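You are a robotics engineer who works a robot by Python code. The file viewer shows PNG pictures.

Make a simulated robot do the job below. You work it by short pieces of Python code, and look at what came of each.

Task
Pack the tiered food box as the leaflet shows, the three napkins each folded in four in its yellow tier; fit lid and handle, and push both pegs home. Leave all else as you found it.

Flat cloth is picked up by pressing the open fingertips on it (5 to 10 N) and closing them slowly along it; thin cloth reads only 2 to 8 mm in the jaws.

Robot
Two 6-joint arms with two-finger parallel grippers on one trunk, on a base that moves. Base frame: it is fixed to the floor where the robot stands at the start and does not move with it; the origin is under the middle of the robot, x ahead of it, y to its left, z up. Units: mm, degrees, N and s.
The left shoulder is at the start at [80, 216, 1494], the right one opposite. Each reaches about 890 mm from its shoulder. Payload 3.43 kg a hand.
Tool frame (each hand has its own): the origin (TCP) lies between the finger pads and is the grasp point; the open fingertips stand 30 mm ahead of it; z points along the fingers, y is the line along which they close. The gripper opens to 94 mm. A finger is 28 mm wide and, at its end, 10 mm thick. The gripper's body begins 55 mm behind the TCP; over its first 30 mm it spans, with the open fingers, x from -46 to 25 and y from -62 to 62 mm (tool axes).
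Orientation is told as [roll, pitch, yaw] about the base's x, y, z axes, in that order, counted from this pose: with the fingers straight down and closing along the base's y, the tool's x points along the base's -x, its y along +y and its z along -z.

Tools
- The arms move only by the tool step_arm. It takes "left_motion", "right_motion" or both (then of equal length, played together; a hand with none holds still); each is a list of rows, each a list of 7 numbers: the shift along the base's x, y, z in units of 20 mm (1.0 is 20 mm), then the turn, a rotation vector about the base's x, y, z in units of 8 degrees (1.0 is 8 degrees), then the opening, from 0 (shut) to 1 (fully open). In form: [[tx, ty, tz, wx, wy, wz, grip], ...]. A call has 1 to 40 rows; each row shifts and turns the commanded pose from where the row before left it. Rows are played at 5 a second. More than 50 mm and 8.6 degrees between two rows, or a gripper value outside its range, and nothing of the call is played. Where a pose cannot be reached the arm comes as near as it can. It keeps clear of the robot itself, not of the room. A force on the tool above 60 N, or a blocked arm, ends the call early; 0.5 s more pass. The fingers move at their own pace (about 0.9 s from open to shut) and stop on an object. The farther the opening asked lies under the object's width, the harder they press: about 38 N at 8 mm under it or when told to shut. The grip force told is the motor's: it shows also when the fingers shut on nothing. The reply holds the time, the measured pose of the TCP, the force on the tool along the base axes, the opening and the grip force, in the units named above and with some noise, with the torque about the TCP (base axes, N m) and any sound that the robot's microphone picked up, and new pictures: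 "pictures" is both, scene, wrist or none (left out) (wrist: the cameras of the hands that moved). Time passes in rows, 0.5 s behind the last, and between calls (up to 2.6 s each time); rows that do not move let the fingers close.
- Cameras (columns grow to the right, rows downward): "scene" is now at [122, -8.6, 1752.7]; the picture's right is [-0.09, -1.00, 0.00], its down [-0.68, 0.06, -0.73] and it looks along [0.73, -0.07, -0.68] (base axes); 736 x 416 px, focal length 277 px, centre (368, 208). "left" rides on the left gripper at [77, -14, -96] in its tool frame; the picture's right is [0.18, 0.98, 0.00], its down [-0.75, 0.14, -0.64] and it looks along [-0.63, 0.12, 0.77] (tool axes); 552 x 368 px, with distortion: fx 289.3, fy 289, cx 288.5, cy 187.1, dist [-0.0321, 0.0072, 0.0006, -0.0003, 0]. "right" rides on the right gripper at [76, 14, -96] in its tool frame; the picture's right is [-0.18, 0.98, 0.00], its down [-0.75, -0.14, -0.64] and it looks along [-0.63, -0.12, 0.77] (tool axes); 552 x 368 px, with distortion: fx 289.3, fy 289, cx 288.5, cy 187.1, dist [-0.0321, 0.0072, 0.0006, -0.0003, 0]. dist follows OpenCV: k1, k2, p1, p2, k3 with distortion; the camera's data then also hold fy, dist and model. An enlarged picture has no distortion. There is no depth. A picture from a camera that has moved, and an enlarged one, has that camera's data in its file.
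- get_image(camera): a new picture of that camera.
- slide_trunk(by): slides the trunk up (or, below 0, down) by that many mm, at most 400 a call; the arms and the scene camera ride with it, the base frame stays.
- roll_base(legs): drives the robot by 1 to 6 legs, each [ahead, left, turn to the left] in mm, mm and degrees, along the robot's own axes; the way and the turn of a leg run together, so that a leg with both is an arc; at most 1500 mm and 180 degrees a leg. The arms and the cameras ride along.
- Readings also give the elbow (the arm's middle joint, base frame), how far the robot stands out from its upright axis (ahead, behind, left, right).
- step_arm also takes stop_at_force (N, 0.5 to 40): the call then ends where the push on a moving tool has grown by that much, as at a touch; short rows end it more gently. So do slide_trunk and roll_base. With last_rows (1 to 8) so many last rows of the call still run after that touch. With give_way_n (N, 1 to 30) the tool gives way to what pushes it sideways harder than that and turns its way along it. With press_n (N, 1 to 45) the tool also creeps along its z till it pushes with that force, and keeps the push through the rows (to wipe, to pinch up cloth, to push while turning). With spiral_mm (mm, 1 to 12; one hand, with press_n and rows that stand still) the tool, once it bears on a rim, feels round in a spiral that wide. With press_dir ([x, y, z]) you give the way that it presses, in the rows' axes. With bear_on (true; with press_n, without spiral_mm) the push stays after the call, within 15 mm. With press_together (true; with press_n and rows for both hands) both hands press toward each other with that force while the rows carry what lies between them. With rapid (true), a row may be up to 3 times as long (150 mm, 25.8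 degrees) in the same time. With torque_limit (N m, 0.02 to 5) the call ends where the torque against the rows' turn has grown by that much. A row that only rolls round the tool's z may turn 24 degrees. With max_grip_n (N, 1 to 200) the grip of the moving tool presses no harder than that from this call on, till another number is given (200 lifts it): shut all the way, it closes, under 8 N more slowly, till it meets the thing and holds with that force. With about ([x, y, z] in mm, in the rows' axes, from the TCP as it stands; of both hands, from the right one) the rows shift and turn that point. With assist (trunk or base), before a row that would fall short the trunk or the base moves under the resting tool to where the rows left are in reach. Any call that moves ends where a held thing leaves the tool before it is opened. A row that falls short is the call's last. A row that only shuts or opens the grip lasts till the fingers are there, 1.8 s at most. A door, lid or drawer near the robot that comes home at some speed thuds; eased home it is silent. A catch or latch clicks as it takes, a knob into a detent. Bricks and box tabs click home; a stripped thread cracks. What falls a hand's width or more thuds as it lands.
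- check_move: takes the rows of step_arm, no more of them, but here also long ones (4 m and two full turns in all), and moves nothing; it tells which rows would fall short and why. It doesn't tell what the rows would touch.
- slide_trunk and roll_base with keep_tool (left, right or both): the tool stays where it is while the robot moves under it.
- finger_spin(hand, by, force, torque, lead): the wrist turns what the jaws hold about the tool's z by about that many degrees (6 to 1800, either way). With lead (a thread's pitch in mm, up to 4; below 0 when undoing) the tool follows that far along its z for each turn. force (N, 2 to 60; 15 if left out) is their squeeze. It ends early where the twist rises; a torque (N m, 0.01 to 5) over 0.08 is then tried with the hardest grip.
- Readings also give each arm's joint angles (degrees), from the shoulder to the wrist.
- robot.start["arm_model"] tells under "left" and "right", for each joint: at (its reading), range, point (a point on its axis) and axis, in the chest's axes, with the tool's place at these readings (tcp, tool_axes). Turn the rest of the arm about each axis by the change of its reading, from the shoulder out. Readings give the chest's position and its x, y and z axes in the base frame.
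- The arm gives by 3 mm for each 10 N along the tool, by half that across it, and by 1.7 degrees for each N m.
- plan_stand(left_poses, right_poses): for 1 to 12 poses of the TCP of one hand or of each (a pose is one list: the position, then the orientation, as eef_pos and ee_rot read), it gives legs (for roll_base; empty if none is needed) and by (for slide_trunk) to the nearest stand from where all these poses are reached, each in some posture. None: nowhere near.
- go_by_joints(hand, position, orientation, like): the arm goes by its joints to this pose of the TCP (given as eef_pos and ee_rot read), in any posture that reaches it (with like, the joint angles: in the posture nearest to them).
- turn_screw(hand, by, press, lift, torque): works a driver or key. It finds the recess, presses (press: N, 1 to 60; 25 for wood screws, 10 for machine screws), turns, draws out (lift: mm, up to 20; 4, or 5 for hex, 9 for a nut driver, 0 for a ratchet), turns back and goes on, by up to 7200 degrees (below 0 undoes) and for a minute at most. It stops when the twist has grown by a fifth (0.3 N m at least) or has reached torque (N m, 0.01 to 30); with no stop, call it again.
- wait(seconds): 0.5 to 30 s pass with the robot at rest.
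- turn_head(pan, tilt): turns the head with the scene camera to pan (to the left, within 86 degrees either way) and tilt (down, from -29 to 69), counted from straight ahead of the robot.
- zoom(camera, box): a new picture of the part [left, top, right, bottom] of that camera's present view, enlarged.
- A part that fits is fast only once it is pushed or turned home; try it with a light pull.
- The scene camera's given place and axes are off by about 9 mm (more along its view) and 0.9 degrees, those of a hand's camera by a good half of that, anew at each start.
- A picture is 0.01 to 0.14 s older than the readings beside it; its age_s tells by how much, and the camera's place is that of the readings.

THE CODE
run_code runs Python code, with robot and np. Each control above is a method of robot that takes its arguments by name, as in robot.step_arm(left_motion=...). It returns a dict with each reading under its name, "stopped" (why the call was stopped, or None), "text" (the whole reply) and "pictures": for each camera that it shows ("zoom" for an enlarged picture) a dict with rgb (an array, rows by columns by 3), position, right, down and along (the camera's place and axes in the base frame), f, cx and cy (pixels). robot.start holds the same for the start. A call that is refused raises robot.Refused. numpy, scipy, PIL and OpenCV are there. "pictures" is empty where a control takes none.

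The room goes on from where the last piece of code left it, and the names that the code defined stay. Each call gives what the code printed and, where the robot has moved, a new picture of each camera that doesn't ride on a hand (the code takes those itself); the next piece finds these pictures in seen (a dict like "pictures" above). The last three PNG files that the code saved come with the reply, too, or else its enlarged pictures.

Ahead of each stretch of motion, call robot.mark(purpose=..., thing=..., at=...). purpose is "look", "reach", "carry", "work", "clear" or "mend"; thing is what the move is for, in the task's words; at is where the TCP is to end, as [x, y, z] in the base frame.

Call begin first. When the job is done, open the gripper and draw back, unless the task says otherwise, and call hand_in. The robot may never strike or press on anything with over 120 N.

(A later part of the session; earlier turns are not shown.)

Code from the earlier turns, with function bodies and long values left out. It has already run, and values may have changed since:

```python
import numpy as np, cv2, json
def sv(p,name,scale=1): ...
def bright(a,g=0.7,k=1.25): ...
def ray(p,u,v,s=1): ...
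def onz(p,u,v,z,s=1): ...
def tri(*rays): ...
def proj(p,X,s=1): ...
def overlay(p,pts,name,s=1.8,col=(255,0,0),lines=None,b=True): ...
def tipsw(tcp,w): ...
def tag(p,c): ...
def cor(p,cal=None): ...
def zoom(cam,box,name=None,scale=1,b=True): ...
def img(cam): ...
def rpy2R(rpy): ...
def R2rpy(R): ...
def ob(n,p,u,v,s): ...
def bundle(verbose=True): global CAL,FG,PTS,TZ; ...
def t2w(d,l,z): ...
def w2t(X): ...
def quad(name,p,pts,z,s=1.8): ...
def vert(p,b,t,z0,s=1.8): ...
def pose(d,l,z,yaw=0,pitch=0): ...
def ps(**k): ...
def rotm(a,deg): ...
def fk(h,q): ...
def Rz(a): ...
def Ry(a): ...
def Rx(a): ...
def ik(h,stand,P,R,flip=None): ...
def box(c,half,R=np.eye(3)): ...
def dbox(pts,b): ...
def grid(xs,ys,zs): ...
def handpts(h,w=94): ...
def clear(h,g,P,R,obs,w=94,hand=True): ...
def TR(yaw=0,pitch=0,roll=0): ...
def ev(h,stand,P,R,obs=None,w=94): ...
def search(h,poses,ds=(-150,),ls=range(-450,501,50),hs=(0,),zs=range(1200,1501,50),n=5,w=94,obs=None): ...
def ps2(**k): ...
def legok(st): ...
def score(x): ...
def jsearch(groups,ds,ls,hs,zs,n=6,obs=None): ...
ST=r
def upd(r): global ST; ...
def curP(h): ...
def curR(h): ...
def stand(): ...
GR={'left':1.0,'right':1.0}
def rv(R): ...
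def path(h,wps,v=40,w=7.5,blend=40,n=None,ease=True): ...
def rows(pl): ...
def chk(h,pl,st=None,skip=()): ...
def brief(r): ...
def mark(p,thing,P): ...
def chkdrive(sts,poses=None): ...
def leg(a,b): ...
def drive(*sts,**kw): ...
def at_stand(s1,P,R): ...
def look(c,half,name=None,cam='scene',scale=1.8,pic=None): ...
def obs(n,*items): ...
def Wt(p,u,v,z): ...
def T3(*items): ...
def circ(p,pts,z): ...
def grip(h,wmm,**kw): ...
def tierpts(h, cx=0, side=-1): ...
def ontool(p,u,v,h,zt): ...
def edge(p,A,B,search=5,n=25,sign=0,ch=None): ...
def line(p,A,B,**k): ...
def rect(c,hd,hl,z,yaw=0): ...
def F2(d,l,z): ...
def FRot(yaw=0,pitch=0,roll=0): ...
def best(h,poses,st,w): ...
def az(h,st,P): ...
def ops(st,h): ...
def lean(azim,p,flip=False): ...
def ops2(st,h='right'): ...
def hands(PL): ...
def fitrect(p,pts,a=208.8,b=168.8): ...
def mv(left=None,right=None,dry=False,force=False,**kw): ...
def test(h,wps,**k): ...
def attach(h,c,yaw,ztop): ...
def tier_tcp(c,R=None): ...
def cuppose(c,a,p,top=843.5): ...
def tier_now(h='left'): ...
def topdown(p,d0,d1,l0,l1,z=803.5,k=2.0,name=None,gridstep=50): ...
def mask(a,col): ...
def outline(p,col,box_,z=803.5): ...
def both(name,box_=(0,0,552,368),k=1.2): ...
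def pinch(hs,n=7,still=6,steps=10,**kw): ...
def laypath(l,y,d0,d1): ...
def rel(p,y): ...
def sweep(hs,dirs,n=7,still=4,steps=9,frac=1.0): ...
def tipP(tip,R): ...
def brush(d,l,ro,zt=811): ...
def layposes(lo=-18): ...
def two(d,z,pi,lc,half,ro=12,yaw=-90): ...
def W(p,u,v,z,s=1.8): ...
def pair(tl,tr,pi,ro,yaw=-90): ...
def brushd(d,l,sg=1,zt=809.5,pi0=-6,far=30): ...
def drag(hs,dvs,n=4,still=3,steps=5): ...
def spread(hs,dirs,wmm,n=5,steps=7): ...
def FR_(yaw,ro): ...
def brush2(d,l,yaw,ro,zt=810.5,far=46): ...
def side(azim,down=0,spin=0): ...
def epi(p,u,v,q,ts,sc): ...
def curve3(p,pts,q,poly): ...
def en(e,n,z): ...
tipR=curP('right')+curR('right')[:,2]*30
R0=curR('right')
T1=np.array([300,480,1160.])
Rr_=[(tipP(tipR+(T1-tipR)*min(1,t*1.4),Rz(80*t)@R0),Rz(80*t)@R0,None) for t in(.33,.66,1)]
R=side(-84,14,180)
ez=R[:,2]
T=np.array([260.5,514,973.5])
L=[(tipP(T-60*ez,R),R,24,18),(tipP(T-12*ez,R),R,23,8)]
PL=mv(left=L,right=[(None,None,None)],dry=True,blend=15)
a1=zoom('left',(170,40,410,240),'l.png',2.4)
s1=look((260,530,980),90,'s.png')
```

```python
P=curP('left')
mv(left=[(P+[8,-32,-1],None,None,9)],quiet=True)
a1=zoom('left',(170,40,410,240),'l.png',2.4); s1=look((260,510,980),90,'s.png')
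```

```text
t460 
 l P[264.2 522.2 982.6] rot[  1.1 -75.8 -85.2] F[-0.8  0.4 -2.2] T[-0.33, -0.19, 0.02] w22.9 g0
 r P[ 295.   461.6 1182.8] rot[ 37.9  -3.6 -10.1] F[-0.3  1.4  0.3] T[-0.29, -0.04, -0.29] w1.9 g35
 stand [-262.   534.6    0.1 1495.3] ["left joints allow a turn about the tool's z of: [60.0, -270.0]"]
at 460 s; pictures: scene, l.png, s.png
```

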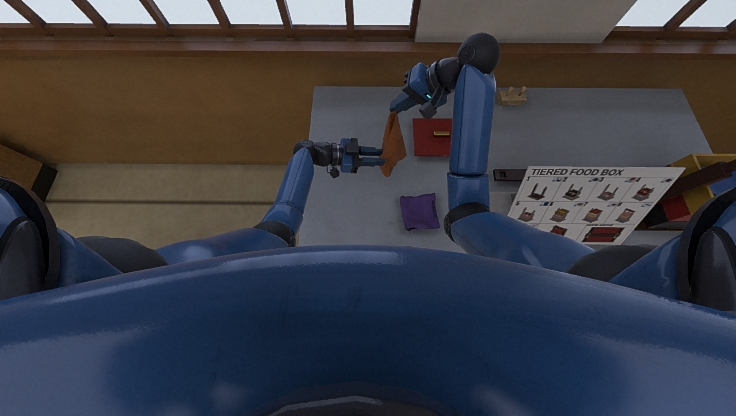

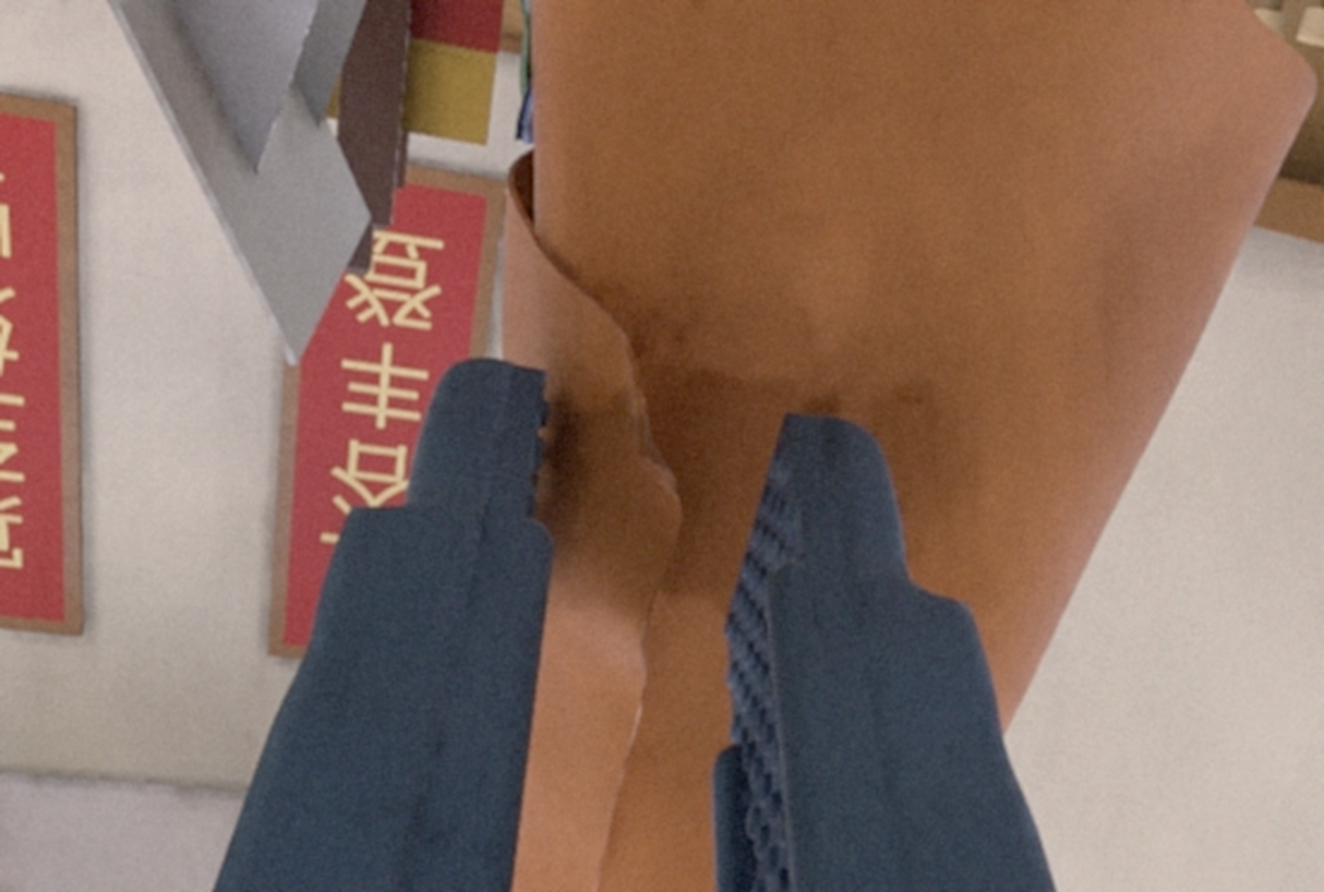

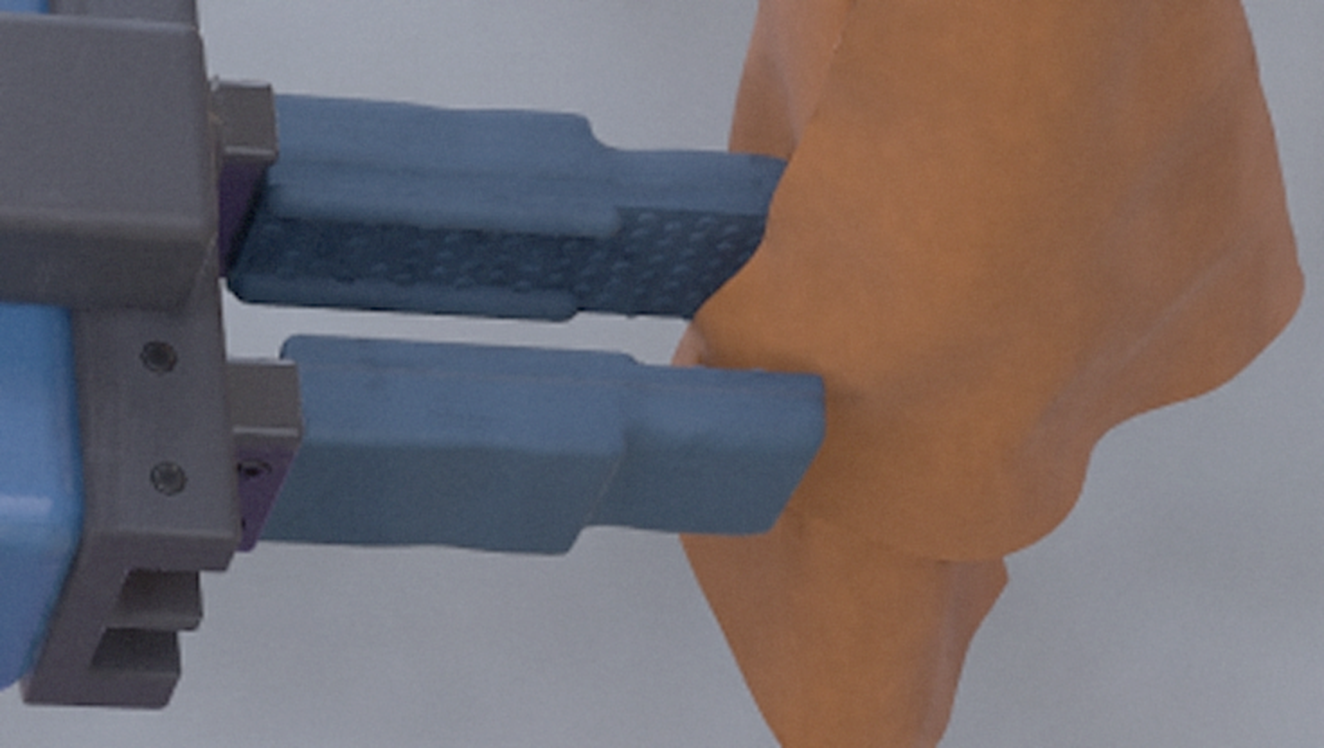

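```python
a,b=both('c1')
print(curP('left'),curP('right'),stand())
s=img('scene')
import inspect
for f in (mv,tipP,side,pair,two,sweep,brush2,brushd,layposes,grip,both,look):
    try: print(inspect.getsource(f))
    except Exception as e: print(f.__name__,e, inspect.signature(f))
```

```text
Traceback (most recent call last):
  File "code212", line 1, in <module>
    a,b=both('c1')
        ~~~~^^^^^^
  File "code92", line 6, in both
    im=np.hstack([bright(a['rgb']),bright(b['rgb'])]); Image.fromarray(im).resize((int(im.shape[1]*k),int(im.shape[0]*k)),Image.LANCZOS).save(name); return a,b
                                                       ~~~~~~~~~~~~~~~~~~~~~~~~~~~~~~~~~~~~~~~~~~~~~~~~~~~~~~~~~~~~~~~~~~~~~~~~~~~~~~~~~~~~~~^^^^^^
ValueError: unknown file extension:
at 460 s; pictures: 860_zoom.png, 861_zoom.png
```

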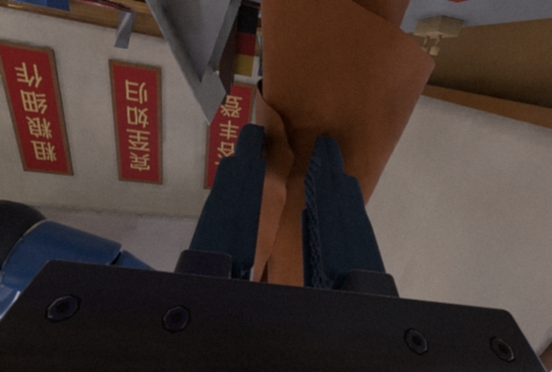

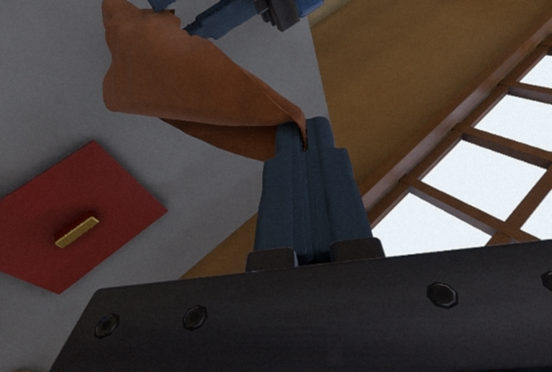

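```python
a,b=both('c1.png')
print(curP('left'),curP('right'),stand())
z=zoom('left',[200,80,400,300],'z1.png',2.4)
```

```text
[264.2 522.2 982.6] [ 295.   461.6 1182.8] (np.float64(-262.01486873726975), np.float64(534.6445666117104), np.float64(0.1231232853740547), np.float64(1495.3))
at 460 s; pictures: c1.png, z1.png
```

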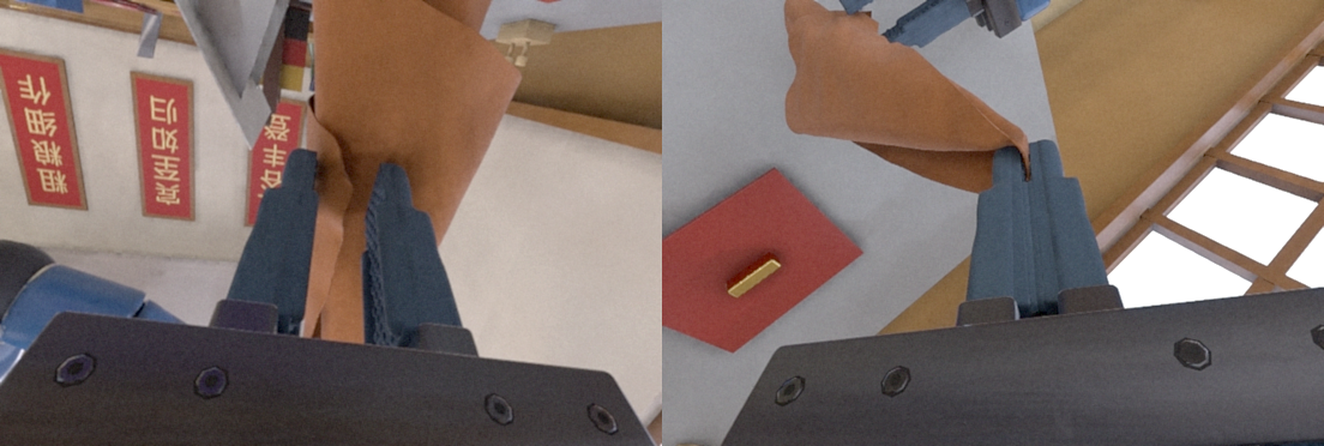

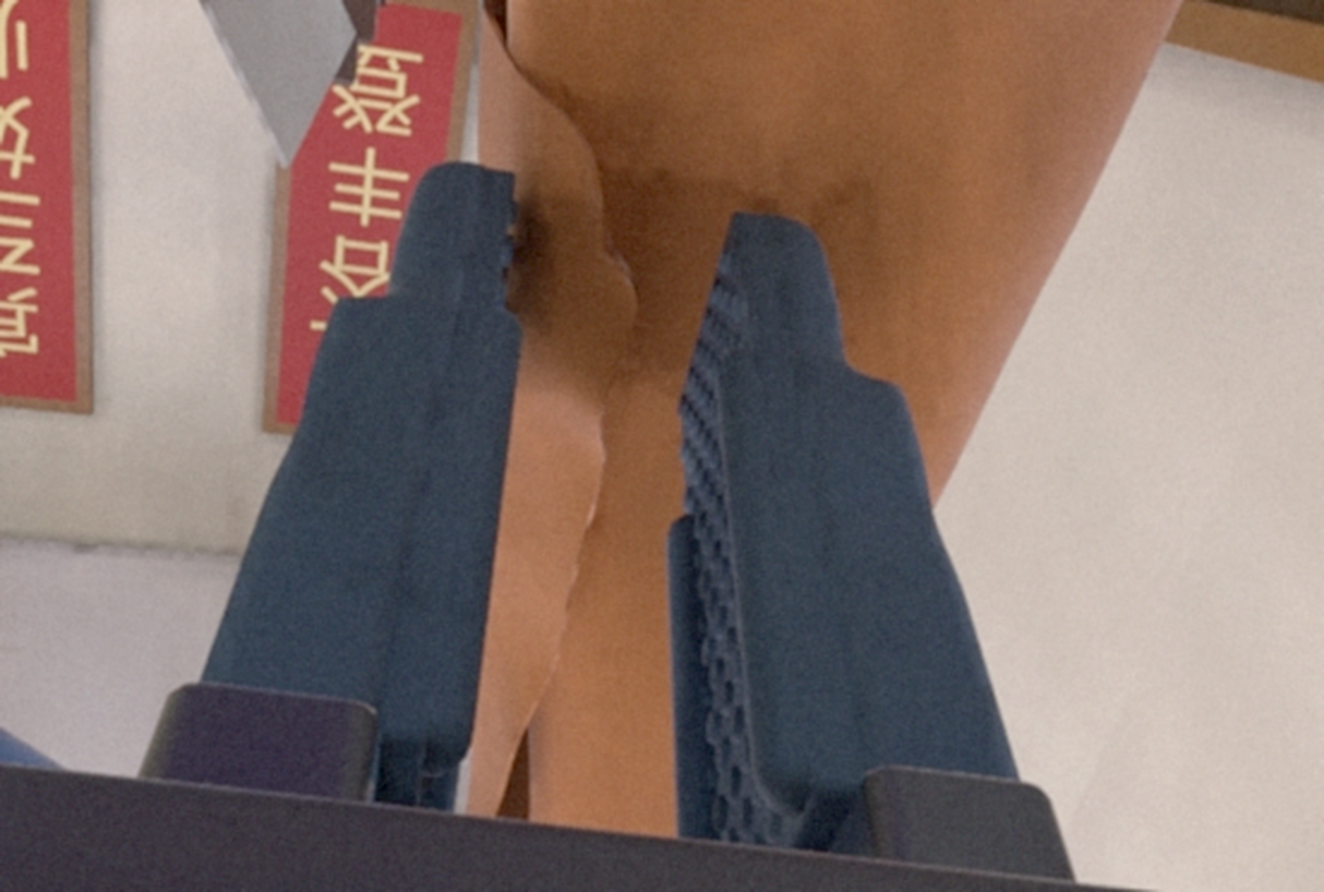

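```python
mark('reach','orange napkin',curP('left'))
R=curR('left'); P=curP('left')+R[:,2]*2.5
r=mv(left=[(P,R,0)],hold=4)
a,b=both('c1.png')
z=zoom('left',[200,80,400,300],'z1.png',2.4)
z=look((270,490,1020),220,'z2.png')
```

```text
left rows 7 clear (103, 'table', 0) margin 38 D 630 qend [-5.0, 16.0, 0.0, 58.0, 79.0, -76.0, -104.0]
t467 
 l P[264.8 519.8 981.6] rot[  0.6 -75.8 -84.7] F[ 0.5 -0.2 -3. ] T[-0.4, -0.24, -0.22] w2.2 g10
 r P[ 295.   461.6 1182.7] rot[ 37.9  -3.6 -10.1] F[-0.2  1.5  0.4] T[-0.3, -0.04, -0.3] w1.9 g35
 stand [-262.   534.6    0.1 1495.3] ["left joints allow a turn about the tool's z of: [60.0, -270.0]"]
at 467 s; pictures: scene, c1.png, z1.png, z2.png
```

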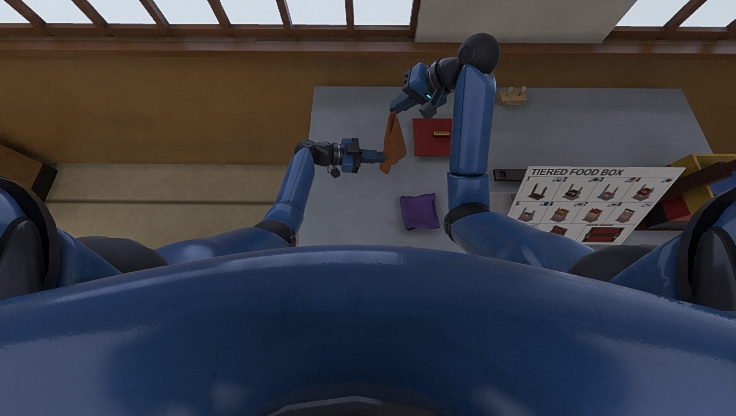

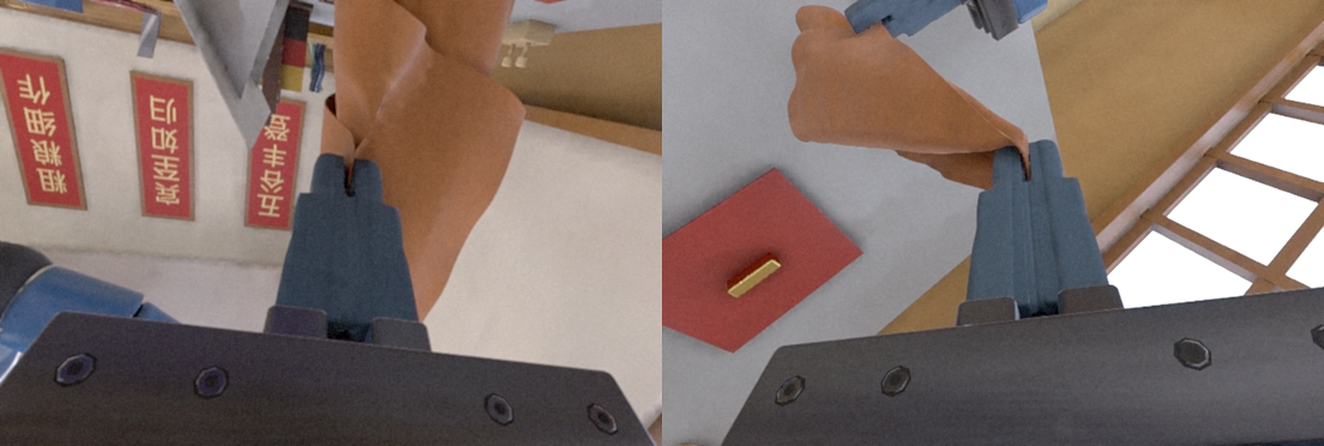

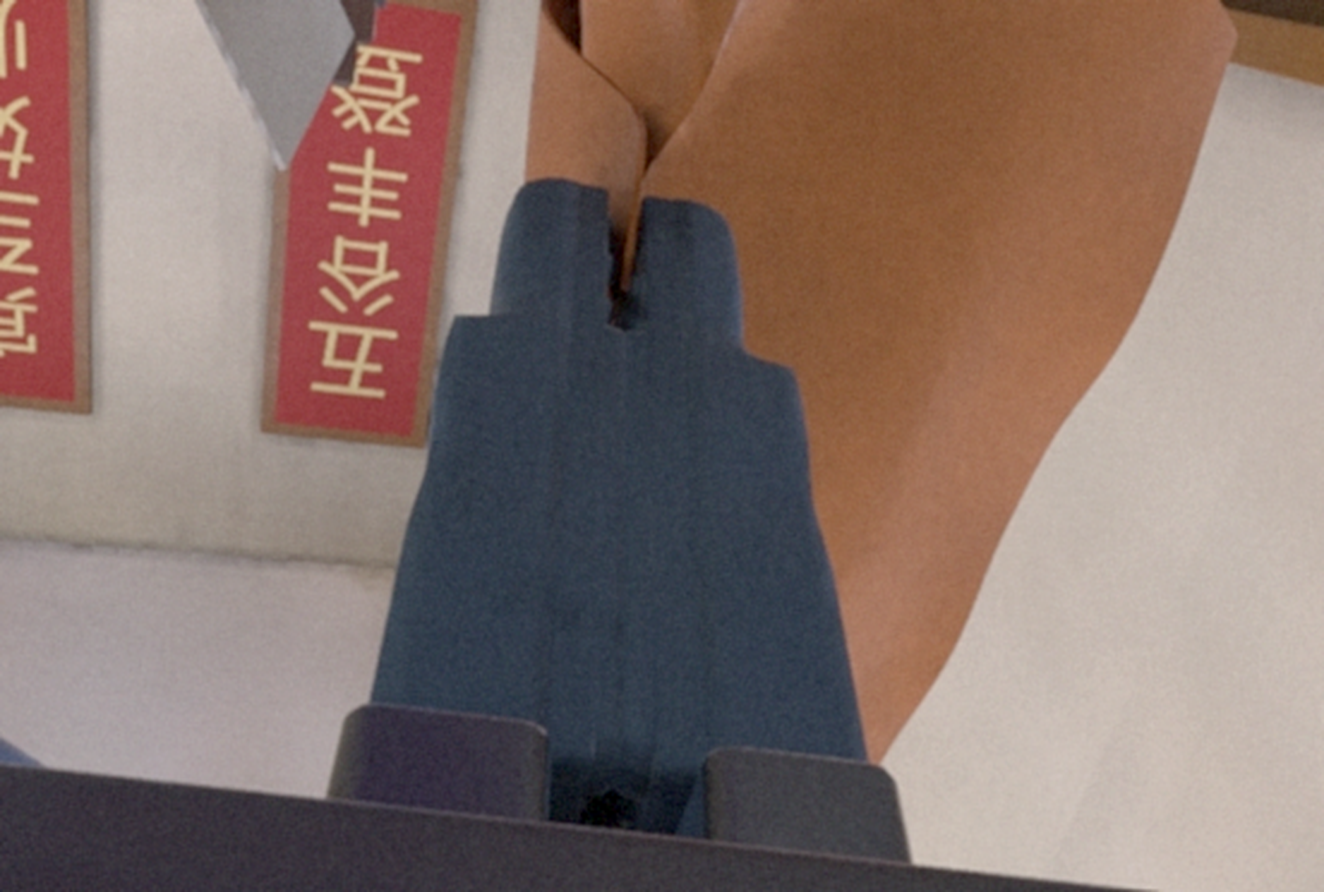

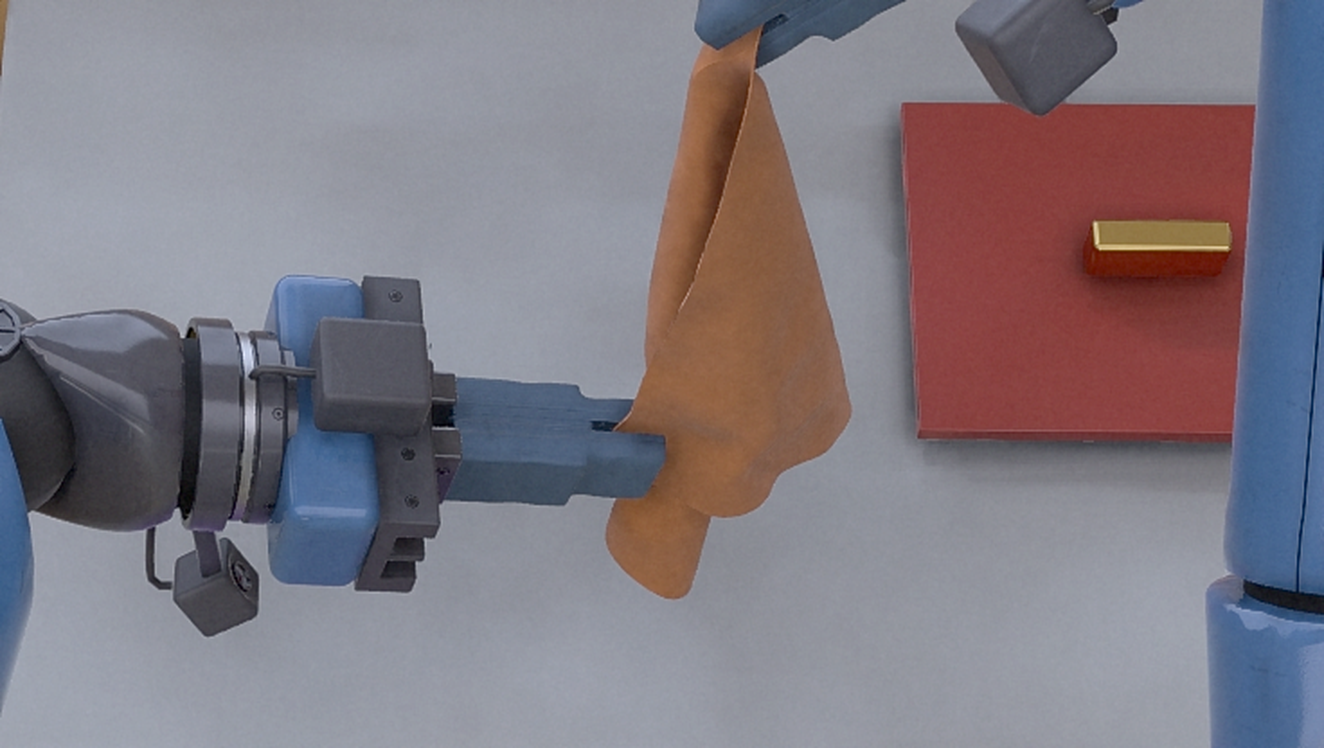

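```python
from scipy.spatial.transform import Rotation as Rot, Slerp
def slerp(Ra,Rb,t): return Slerp([0,1],Rot.from_matrix([Ra,Rb]))(t).as_matrix()
def tip(h): return curP(h)+curR(h)[:,2]*30
print(tip('left'),tip('right'),np.linalg.norm(tip('left')-tip('right')))
for pi in (10,15,20,25,30):
    (Pl,Rl),(Pr,Rr)=pair((250,700,1090),(250,505,1090),pi,12)
    print(pi,ev('left',stand(),Pl,Rl,w=0),ev('right',stand(),Pr,Rr,w=0))
```

```text
[267.8 490.9 974.2] [ 299.7  479.5 1159.1] 187.90876337298192
10 None {'q': [-19.0, 16.0, 0.0, 110.0, 8.0, -113.0, 115.0], 'm': 2, 'c': 282, 'k': 'table', 'D': 451}
15 {'q': [-1.0, 10.0, 0.0, 118.0, 12.0, -112.0, -82.0], 'm': 3, 'c': 273, 'k': 'table', 'D': 415} {'q': [-20.0, 13.0, 0.0, 114.0, 6.0, -108.0, 115.0], 'm': 7, 'c': 277, 'k': 'table', 'D': 436}
20 {'q': [-1.0, 7.0, 0.0, 121.0, 12.0, -107.0, -82.0], 'm': 8, 'c': 271, 'k': 'table', 'D': 400} {'q': [-22.0, 10.0, 0.0, 116.0, 3.0, -104.0, 115.0], 'm': 11, 'c': 274, 'k': 'table', 'D': 423}
25 {'q': [-1.0, 3.0, 0.0, 124.0, 11.0, -101.0, -82.0], 'm': 14, 'c': 272, 'k': 'table', 'D': 387} {'q': [-23.0, 7.0, 0.0, 119.0, 0.0, -99.0, 116.0], 'm': 16, 'c': 272, 'k': 'table', 'D': 412}
30 {'q': [-2.0, -0.0, 0.0, 126.0, 10.0, -95.0, -82.0], 'm': 20, 'c': 275, 'k': 'table', 'D': 377} {'q': [-24.0, 4.0, 0.0, 121.0, -3.0, -93.0, 117.0], 'm': 22, 'c': 272, 'k': 'table', 'D': 402}
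at 467 s; pictures: none, as the robot has not moved
```

```python
tl0,tr0=tip('left'),tip('right'); Rl0,Rr0=curR('left'),curR('right')
tlf,trf=np.array([255,696,1090.]),np.array([255,504,1090.])
(Pl,Rl),(Pr,Rr)=pair(tlf,trf,22,12)
u0=(tl0-tr0); n0=np.linalg.norm(u0); u0/=n0; u1=np.array([0,1.,0]); om=np.arccos(u0@u1)
LW=[];RW=[]
for t in np.linspace(0,1,7)[1:]:
    u=(np.sin((1-t)*om)*u0+np.sin(t*om)*u1)/np.sin(om)
    tr_=tr0+(trf-tr0)*t; tl_=tr_+u*(n0+(192-n0)*t)
    a_=slerp(Rl0,Rl,t); b_=slerp(Rr0,Rr,t)
    LW.append((tipP(tl_,a_),a_,0)); RW.append((tipP(tr_,b_),b_,0))
PL=mv(left=LW,right=RW,dry=True,v=22,w=5)
print([round(float(np.linalg.norm((a[0]+a[1][:,2]*30)-(b[0]+b[1][:,2]*30)))) for a,b in zip(PL['left'],PL['right'])])
print(hands(PL))
```

```text
left rows 18 clear (103, 'table', 0) margin 10 D 631 qend [-2.0, 6.0, 0.0, 121.0, 11.0, -105.0, -81.0]
right rows 18 clear (231, 'leaf', 0) margin 5 D 470 qend [-22.0, 10.0, 0.0, 117.0, 2.0, -102.0, 115.0]
every row is in reach
[188, 187, 187, 187, 187, 187, 188, 188, 188, 189, 189, 189, 189, 189, 190, 190, 190, 191, 192]
(97, 18)
at 467 s; pictures: scene
```

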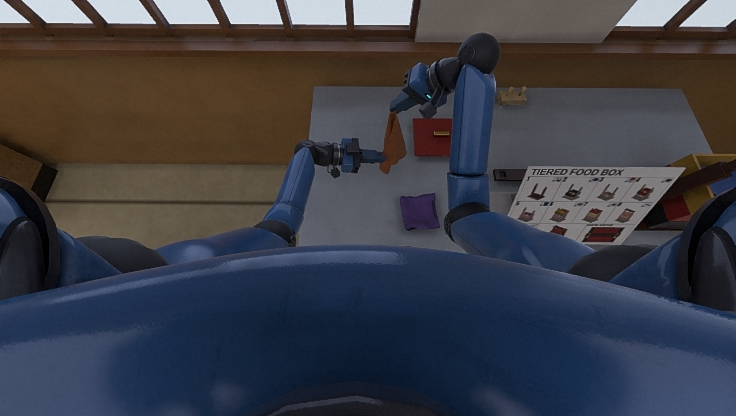

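```python
mark('work','orange napkin',Pl)
r=mv(left=LW,right=RW,v=22,w=5,hold=2)
a,b=both('c1.png')
z=look((255,600,1000),240,'z2.png')
```

```text
left rows 20 clear (103, 'table', 0) margin 10 D 631 qend [-2.0, 6.0, 0.0, 121.0, 11.0, -105.0, -81.0]
right rows 20 clear (231, 'leaf', 0) margin 5 D 470 qend [-22.0, 10.0, 0.0, 117.0, 2.0, -102.0, 115.0]
t472 
 l P[ 243.2  702.1 1117.2] rot[ 22.1 -12.2 -90.2] F[ 0.8 -0.1 -1.7] T[-0.41, 0.13, -0.23] w2.2 g10
 r P[ 244.1  497.8 1117.5] rot[ 22.1  11.8 -89.9] F[-0.1 -0.3 -0.3] T[-0.01, -0.11, 0.26] w1.9 g34
 stand [-262.1  534.7    0.1 1495.3] ["left joints allow a turn about the tool's z of: [90.0, -250.0]", "right joints allow a turn about the tool's z of: [50.0, -280.0]"]
at 472 s; pictures: scene, c1.png, z2.png
```

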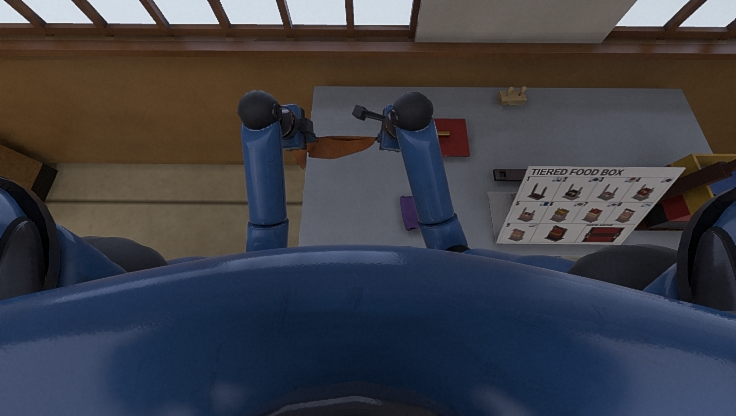

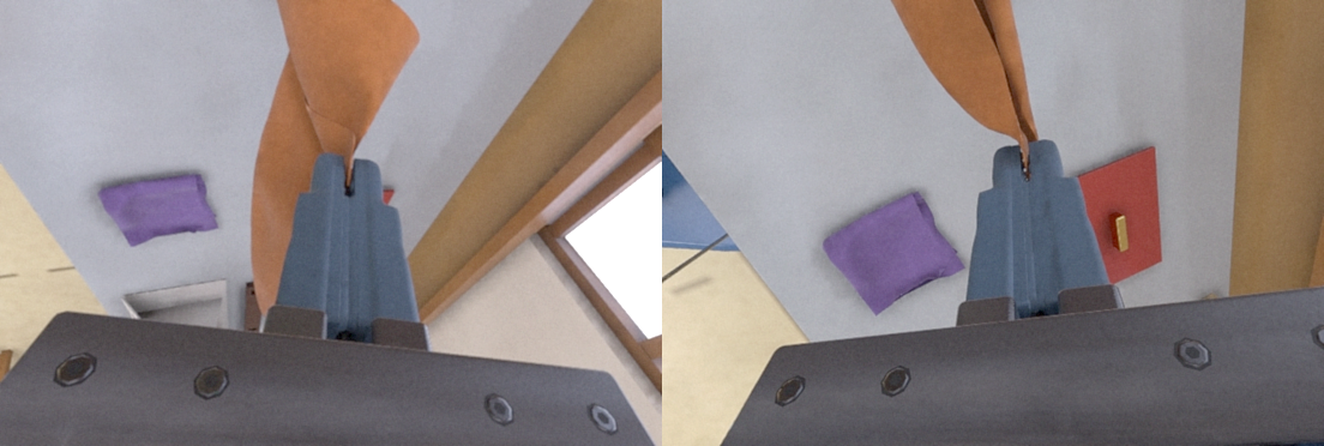

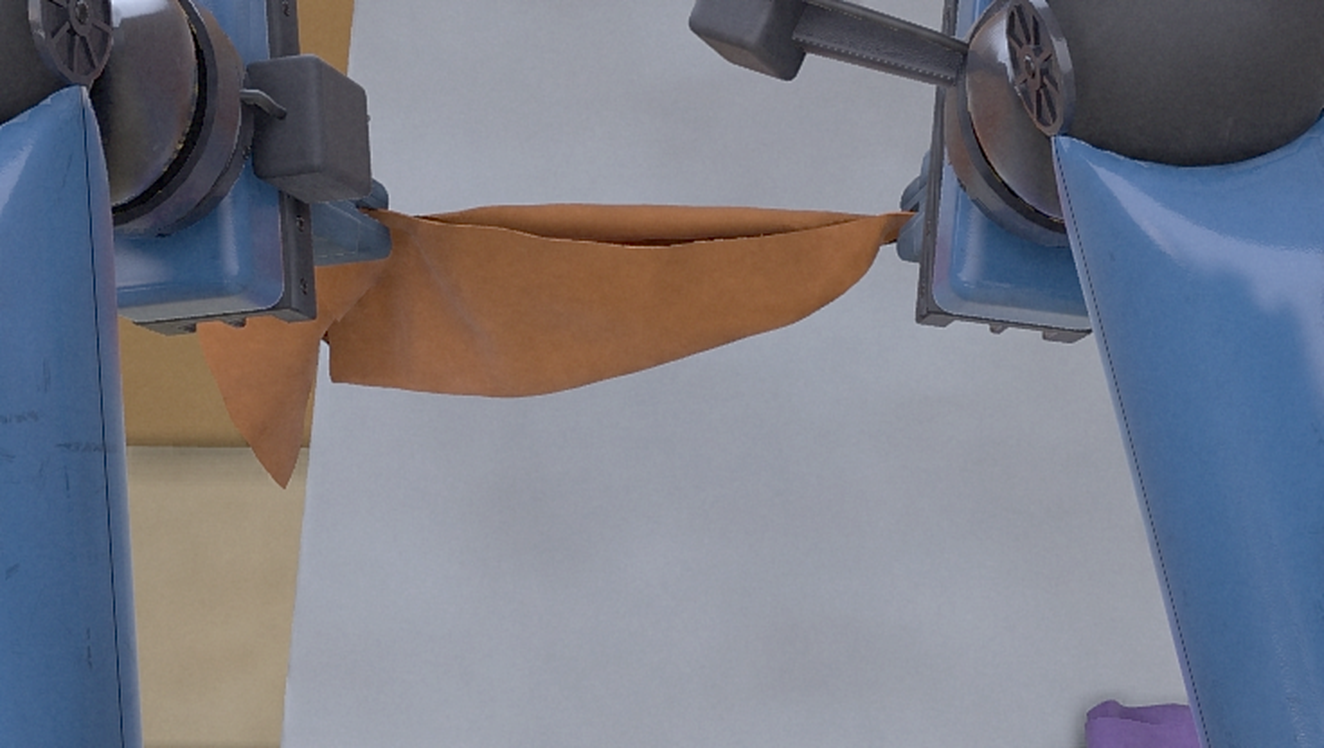

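```python
z1=zoom('left',[200,0,440,180],'z1.png',2.4)
z2=look(tip('left')+[0,-30,-20],90,'z2.png')
z3=zoom('right',[160,0,400,170],'z3.png',2.4)
print(GR, ST['left_grip_width'])
```

```text
{'left': np.float64(0.0), 'right': np.float64(0.0)} 2.2
at 472 s; pictures: z1.png, z2.png, z3.png
```

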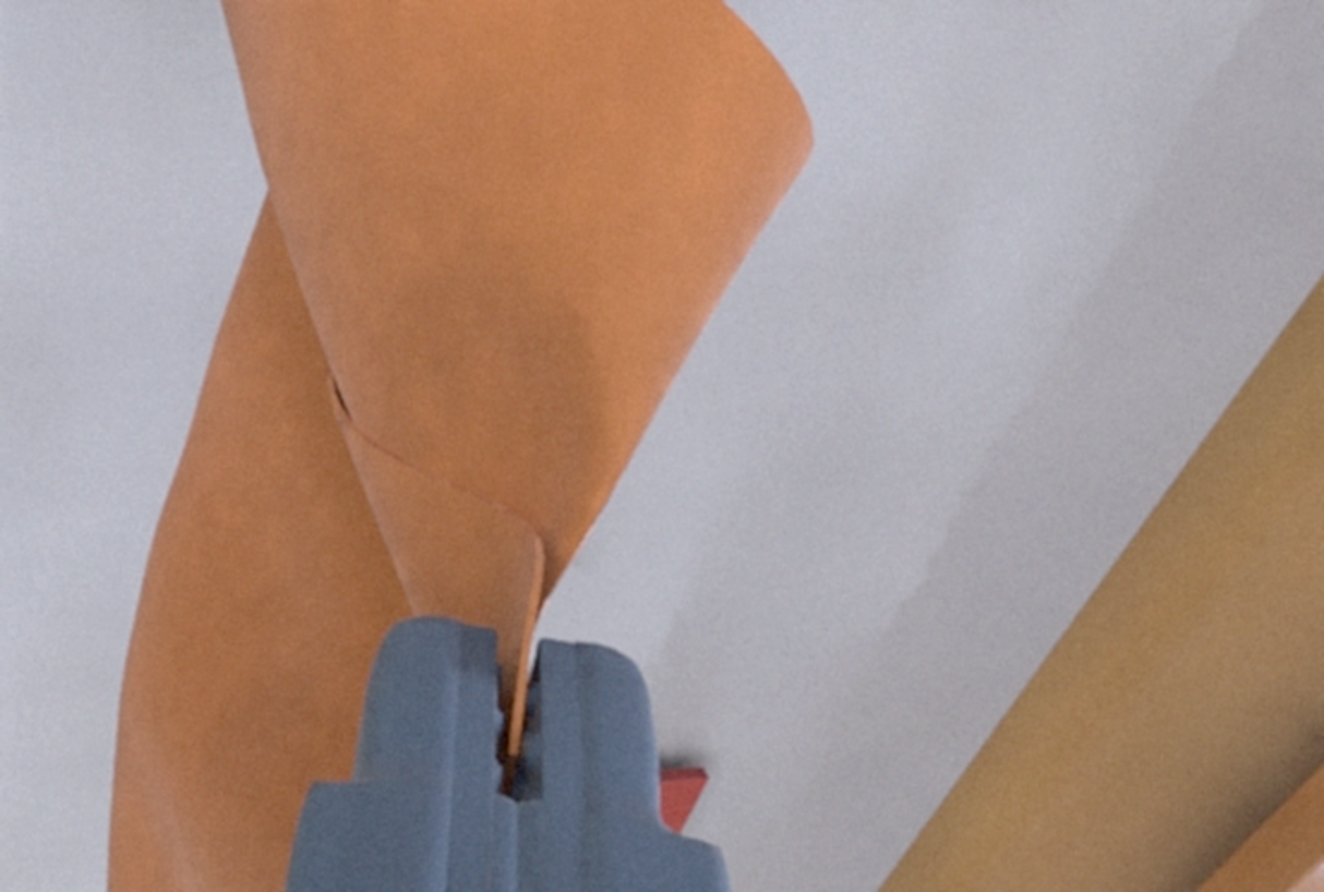

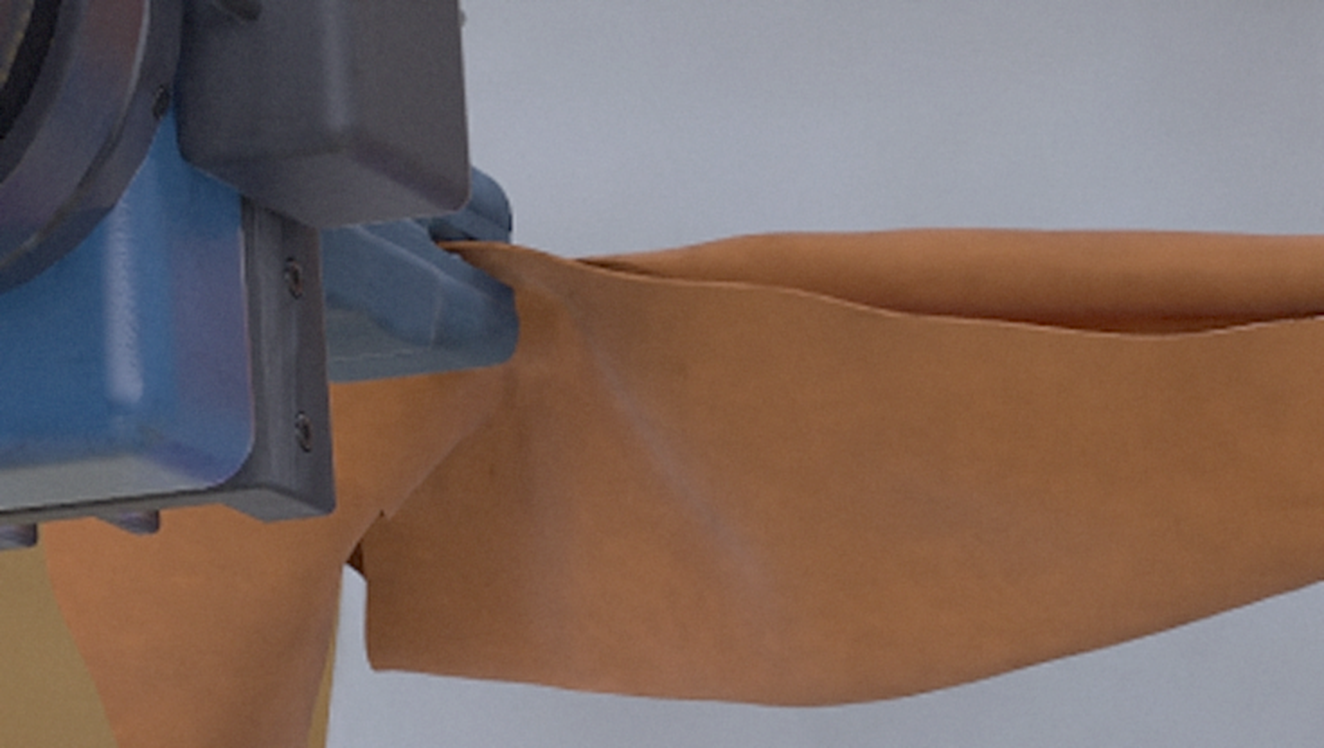

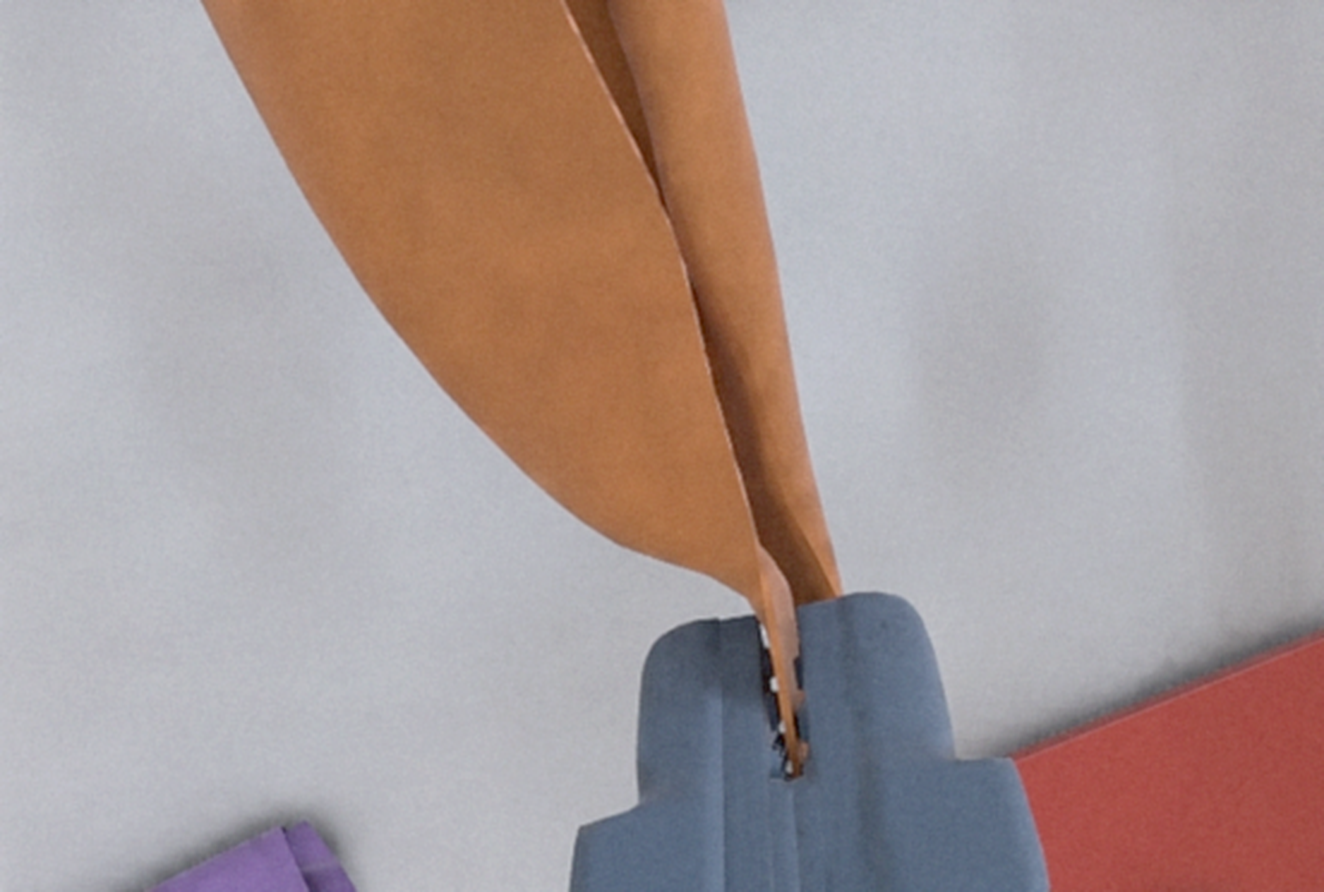

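```python
mark('work','orange napkin',Pl)
l_,r_=pair((255,705,1092),(255,497,1092),22,12)
r=mv(left=[(*l_,0)],right=[(*r_,0)],v=4,hold=3)
a,b=both('c1.png')
z=look((255,600,1000),240,'z2.png')
```

```text
left rows 7 clear (271, 'table', 0) margin 10 D 399 qend [-0.0, 6.0, 0.0, 122.0, 12.0, -105.0, -82.0]
right rows 7 clear (273, 'table', 0) margin 13 D 422 qend [-21.0, 10.0, 0.0, 117.0, 3.0, -102.0, 114.0]
t473 
 l P[ 244.1  709.5 1119.1] rot[ 22.1 -11.9 -89.8] F[-0.1 -3.4 -0.7] T[-0.23, 0.05, -0.19] w2.2 g11
 r P[ 243.3  492.1 1119.3] rot[ 22.1  12.  -89.7] F[-0.1  3.4 -0.3] T[-0.03, -0.11, 0.09] w1.9 g35
 stand [-262.   534.6    0.1 1495.3] ["left joints allow a turn about the tool's z of: [90.0, -250.0]", "right joints allow a turn about the tool's z of: [50.0, -280.0]"]
at 473 s; pictures: scene, c1.png, z2.png
```

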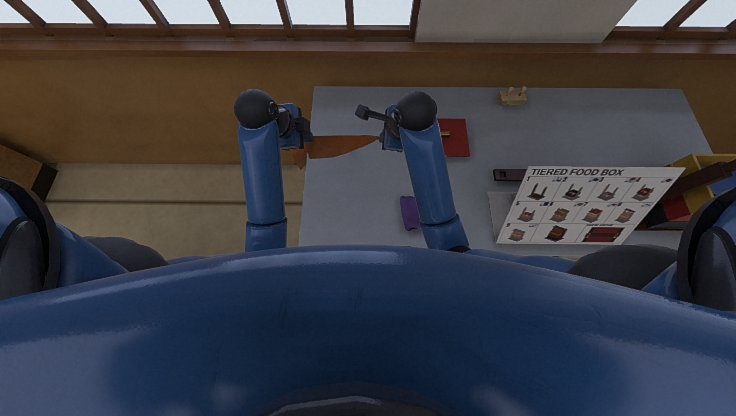

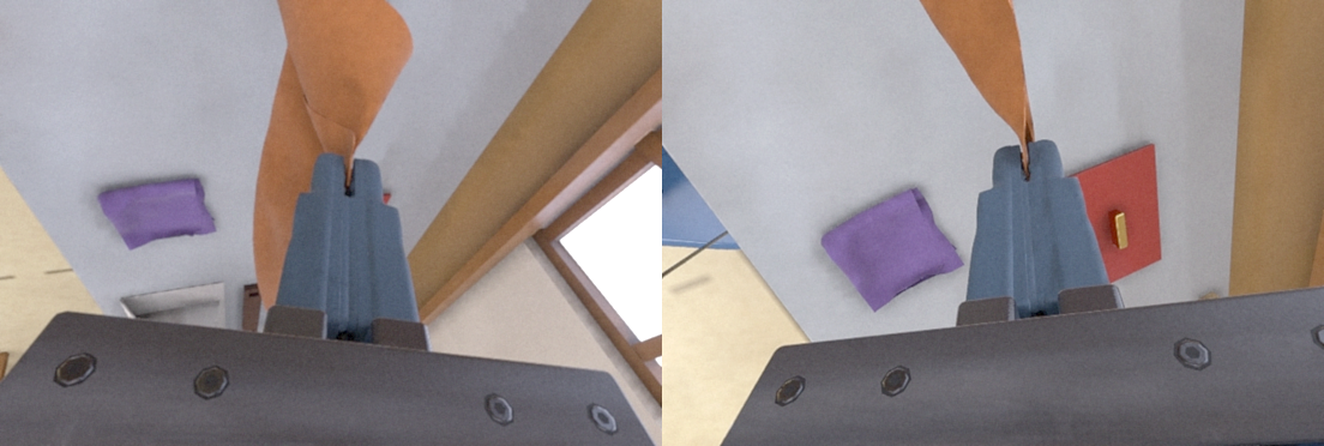

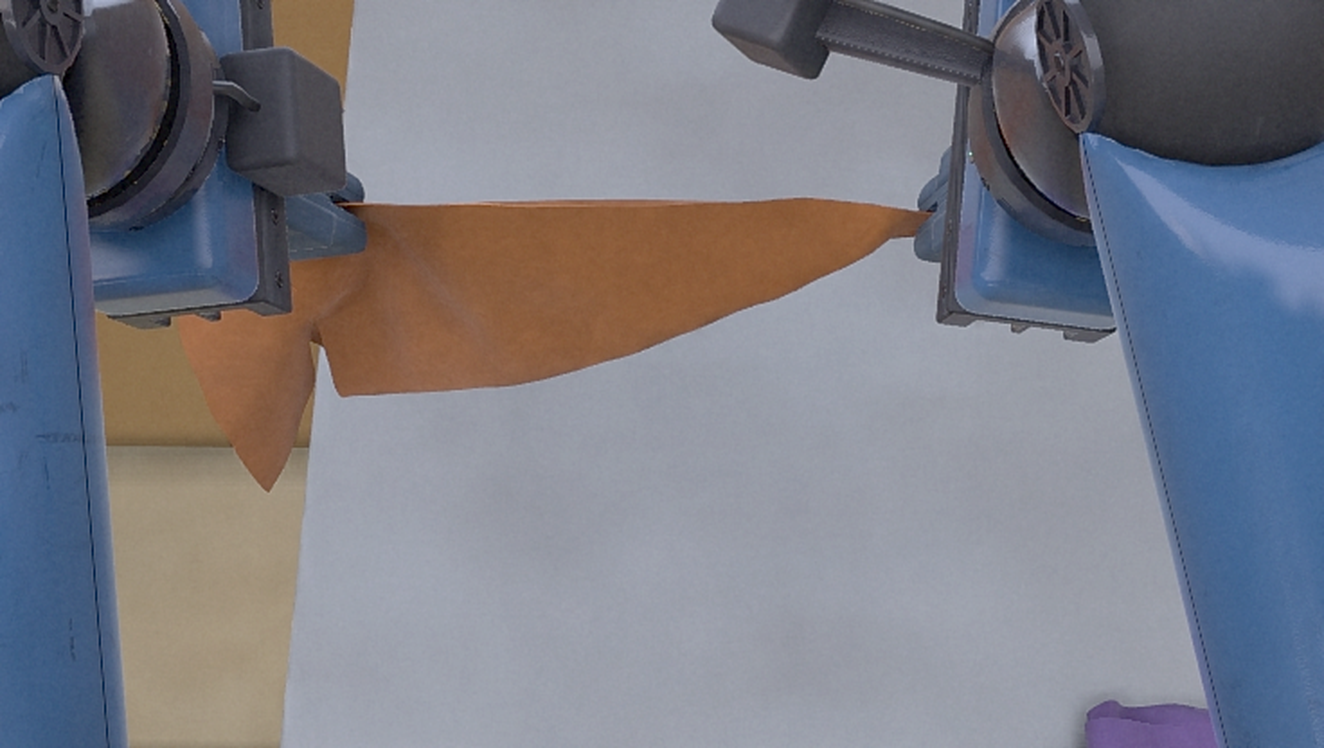

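```python
mark('mend','orange napkin',curP('left')+[0,6,4])
R=curR('left')
r=mv(left=[(curP('left')+np.array([0,6,0])-R[:,2]*4,R,0)],v=2,hold=3,max_grip_n=1.5)
a,b=both('c1.png')
z1=zoom('left',[200,0,440,180],'z1.png',2.4)
z=look((255,600,1000),240,'z2.png')
```

```text
left rows 9 clear (271, 'table', 0) margin 9 D 398 qend [1.0, 6.0, 0.0, 122.0, 12.0, -106.0, -83.0]
t475 
 l P[ 243.3  717.7 1122.7] rot[ 22.1 -11.6 -89.9] F[ 0.  -0.8 -0.2] T[-0.05, 0.04, -0.25] w2.2 g4
 r P[ 243.4  491.5 1119.1] rot[ 22.1  11.8 -89.9] F[-0.7  0.5  0. ] T[-0.14, -0.16, 0.05] w1.9 g35
 stand [-262.   534.6    0.1 1495.3] ["left joints allow a turn about the tool's z of: [90.0, -250.0]"]
at 478 s; pictures: scene, c1.png, z1.png, z2.png
```

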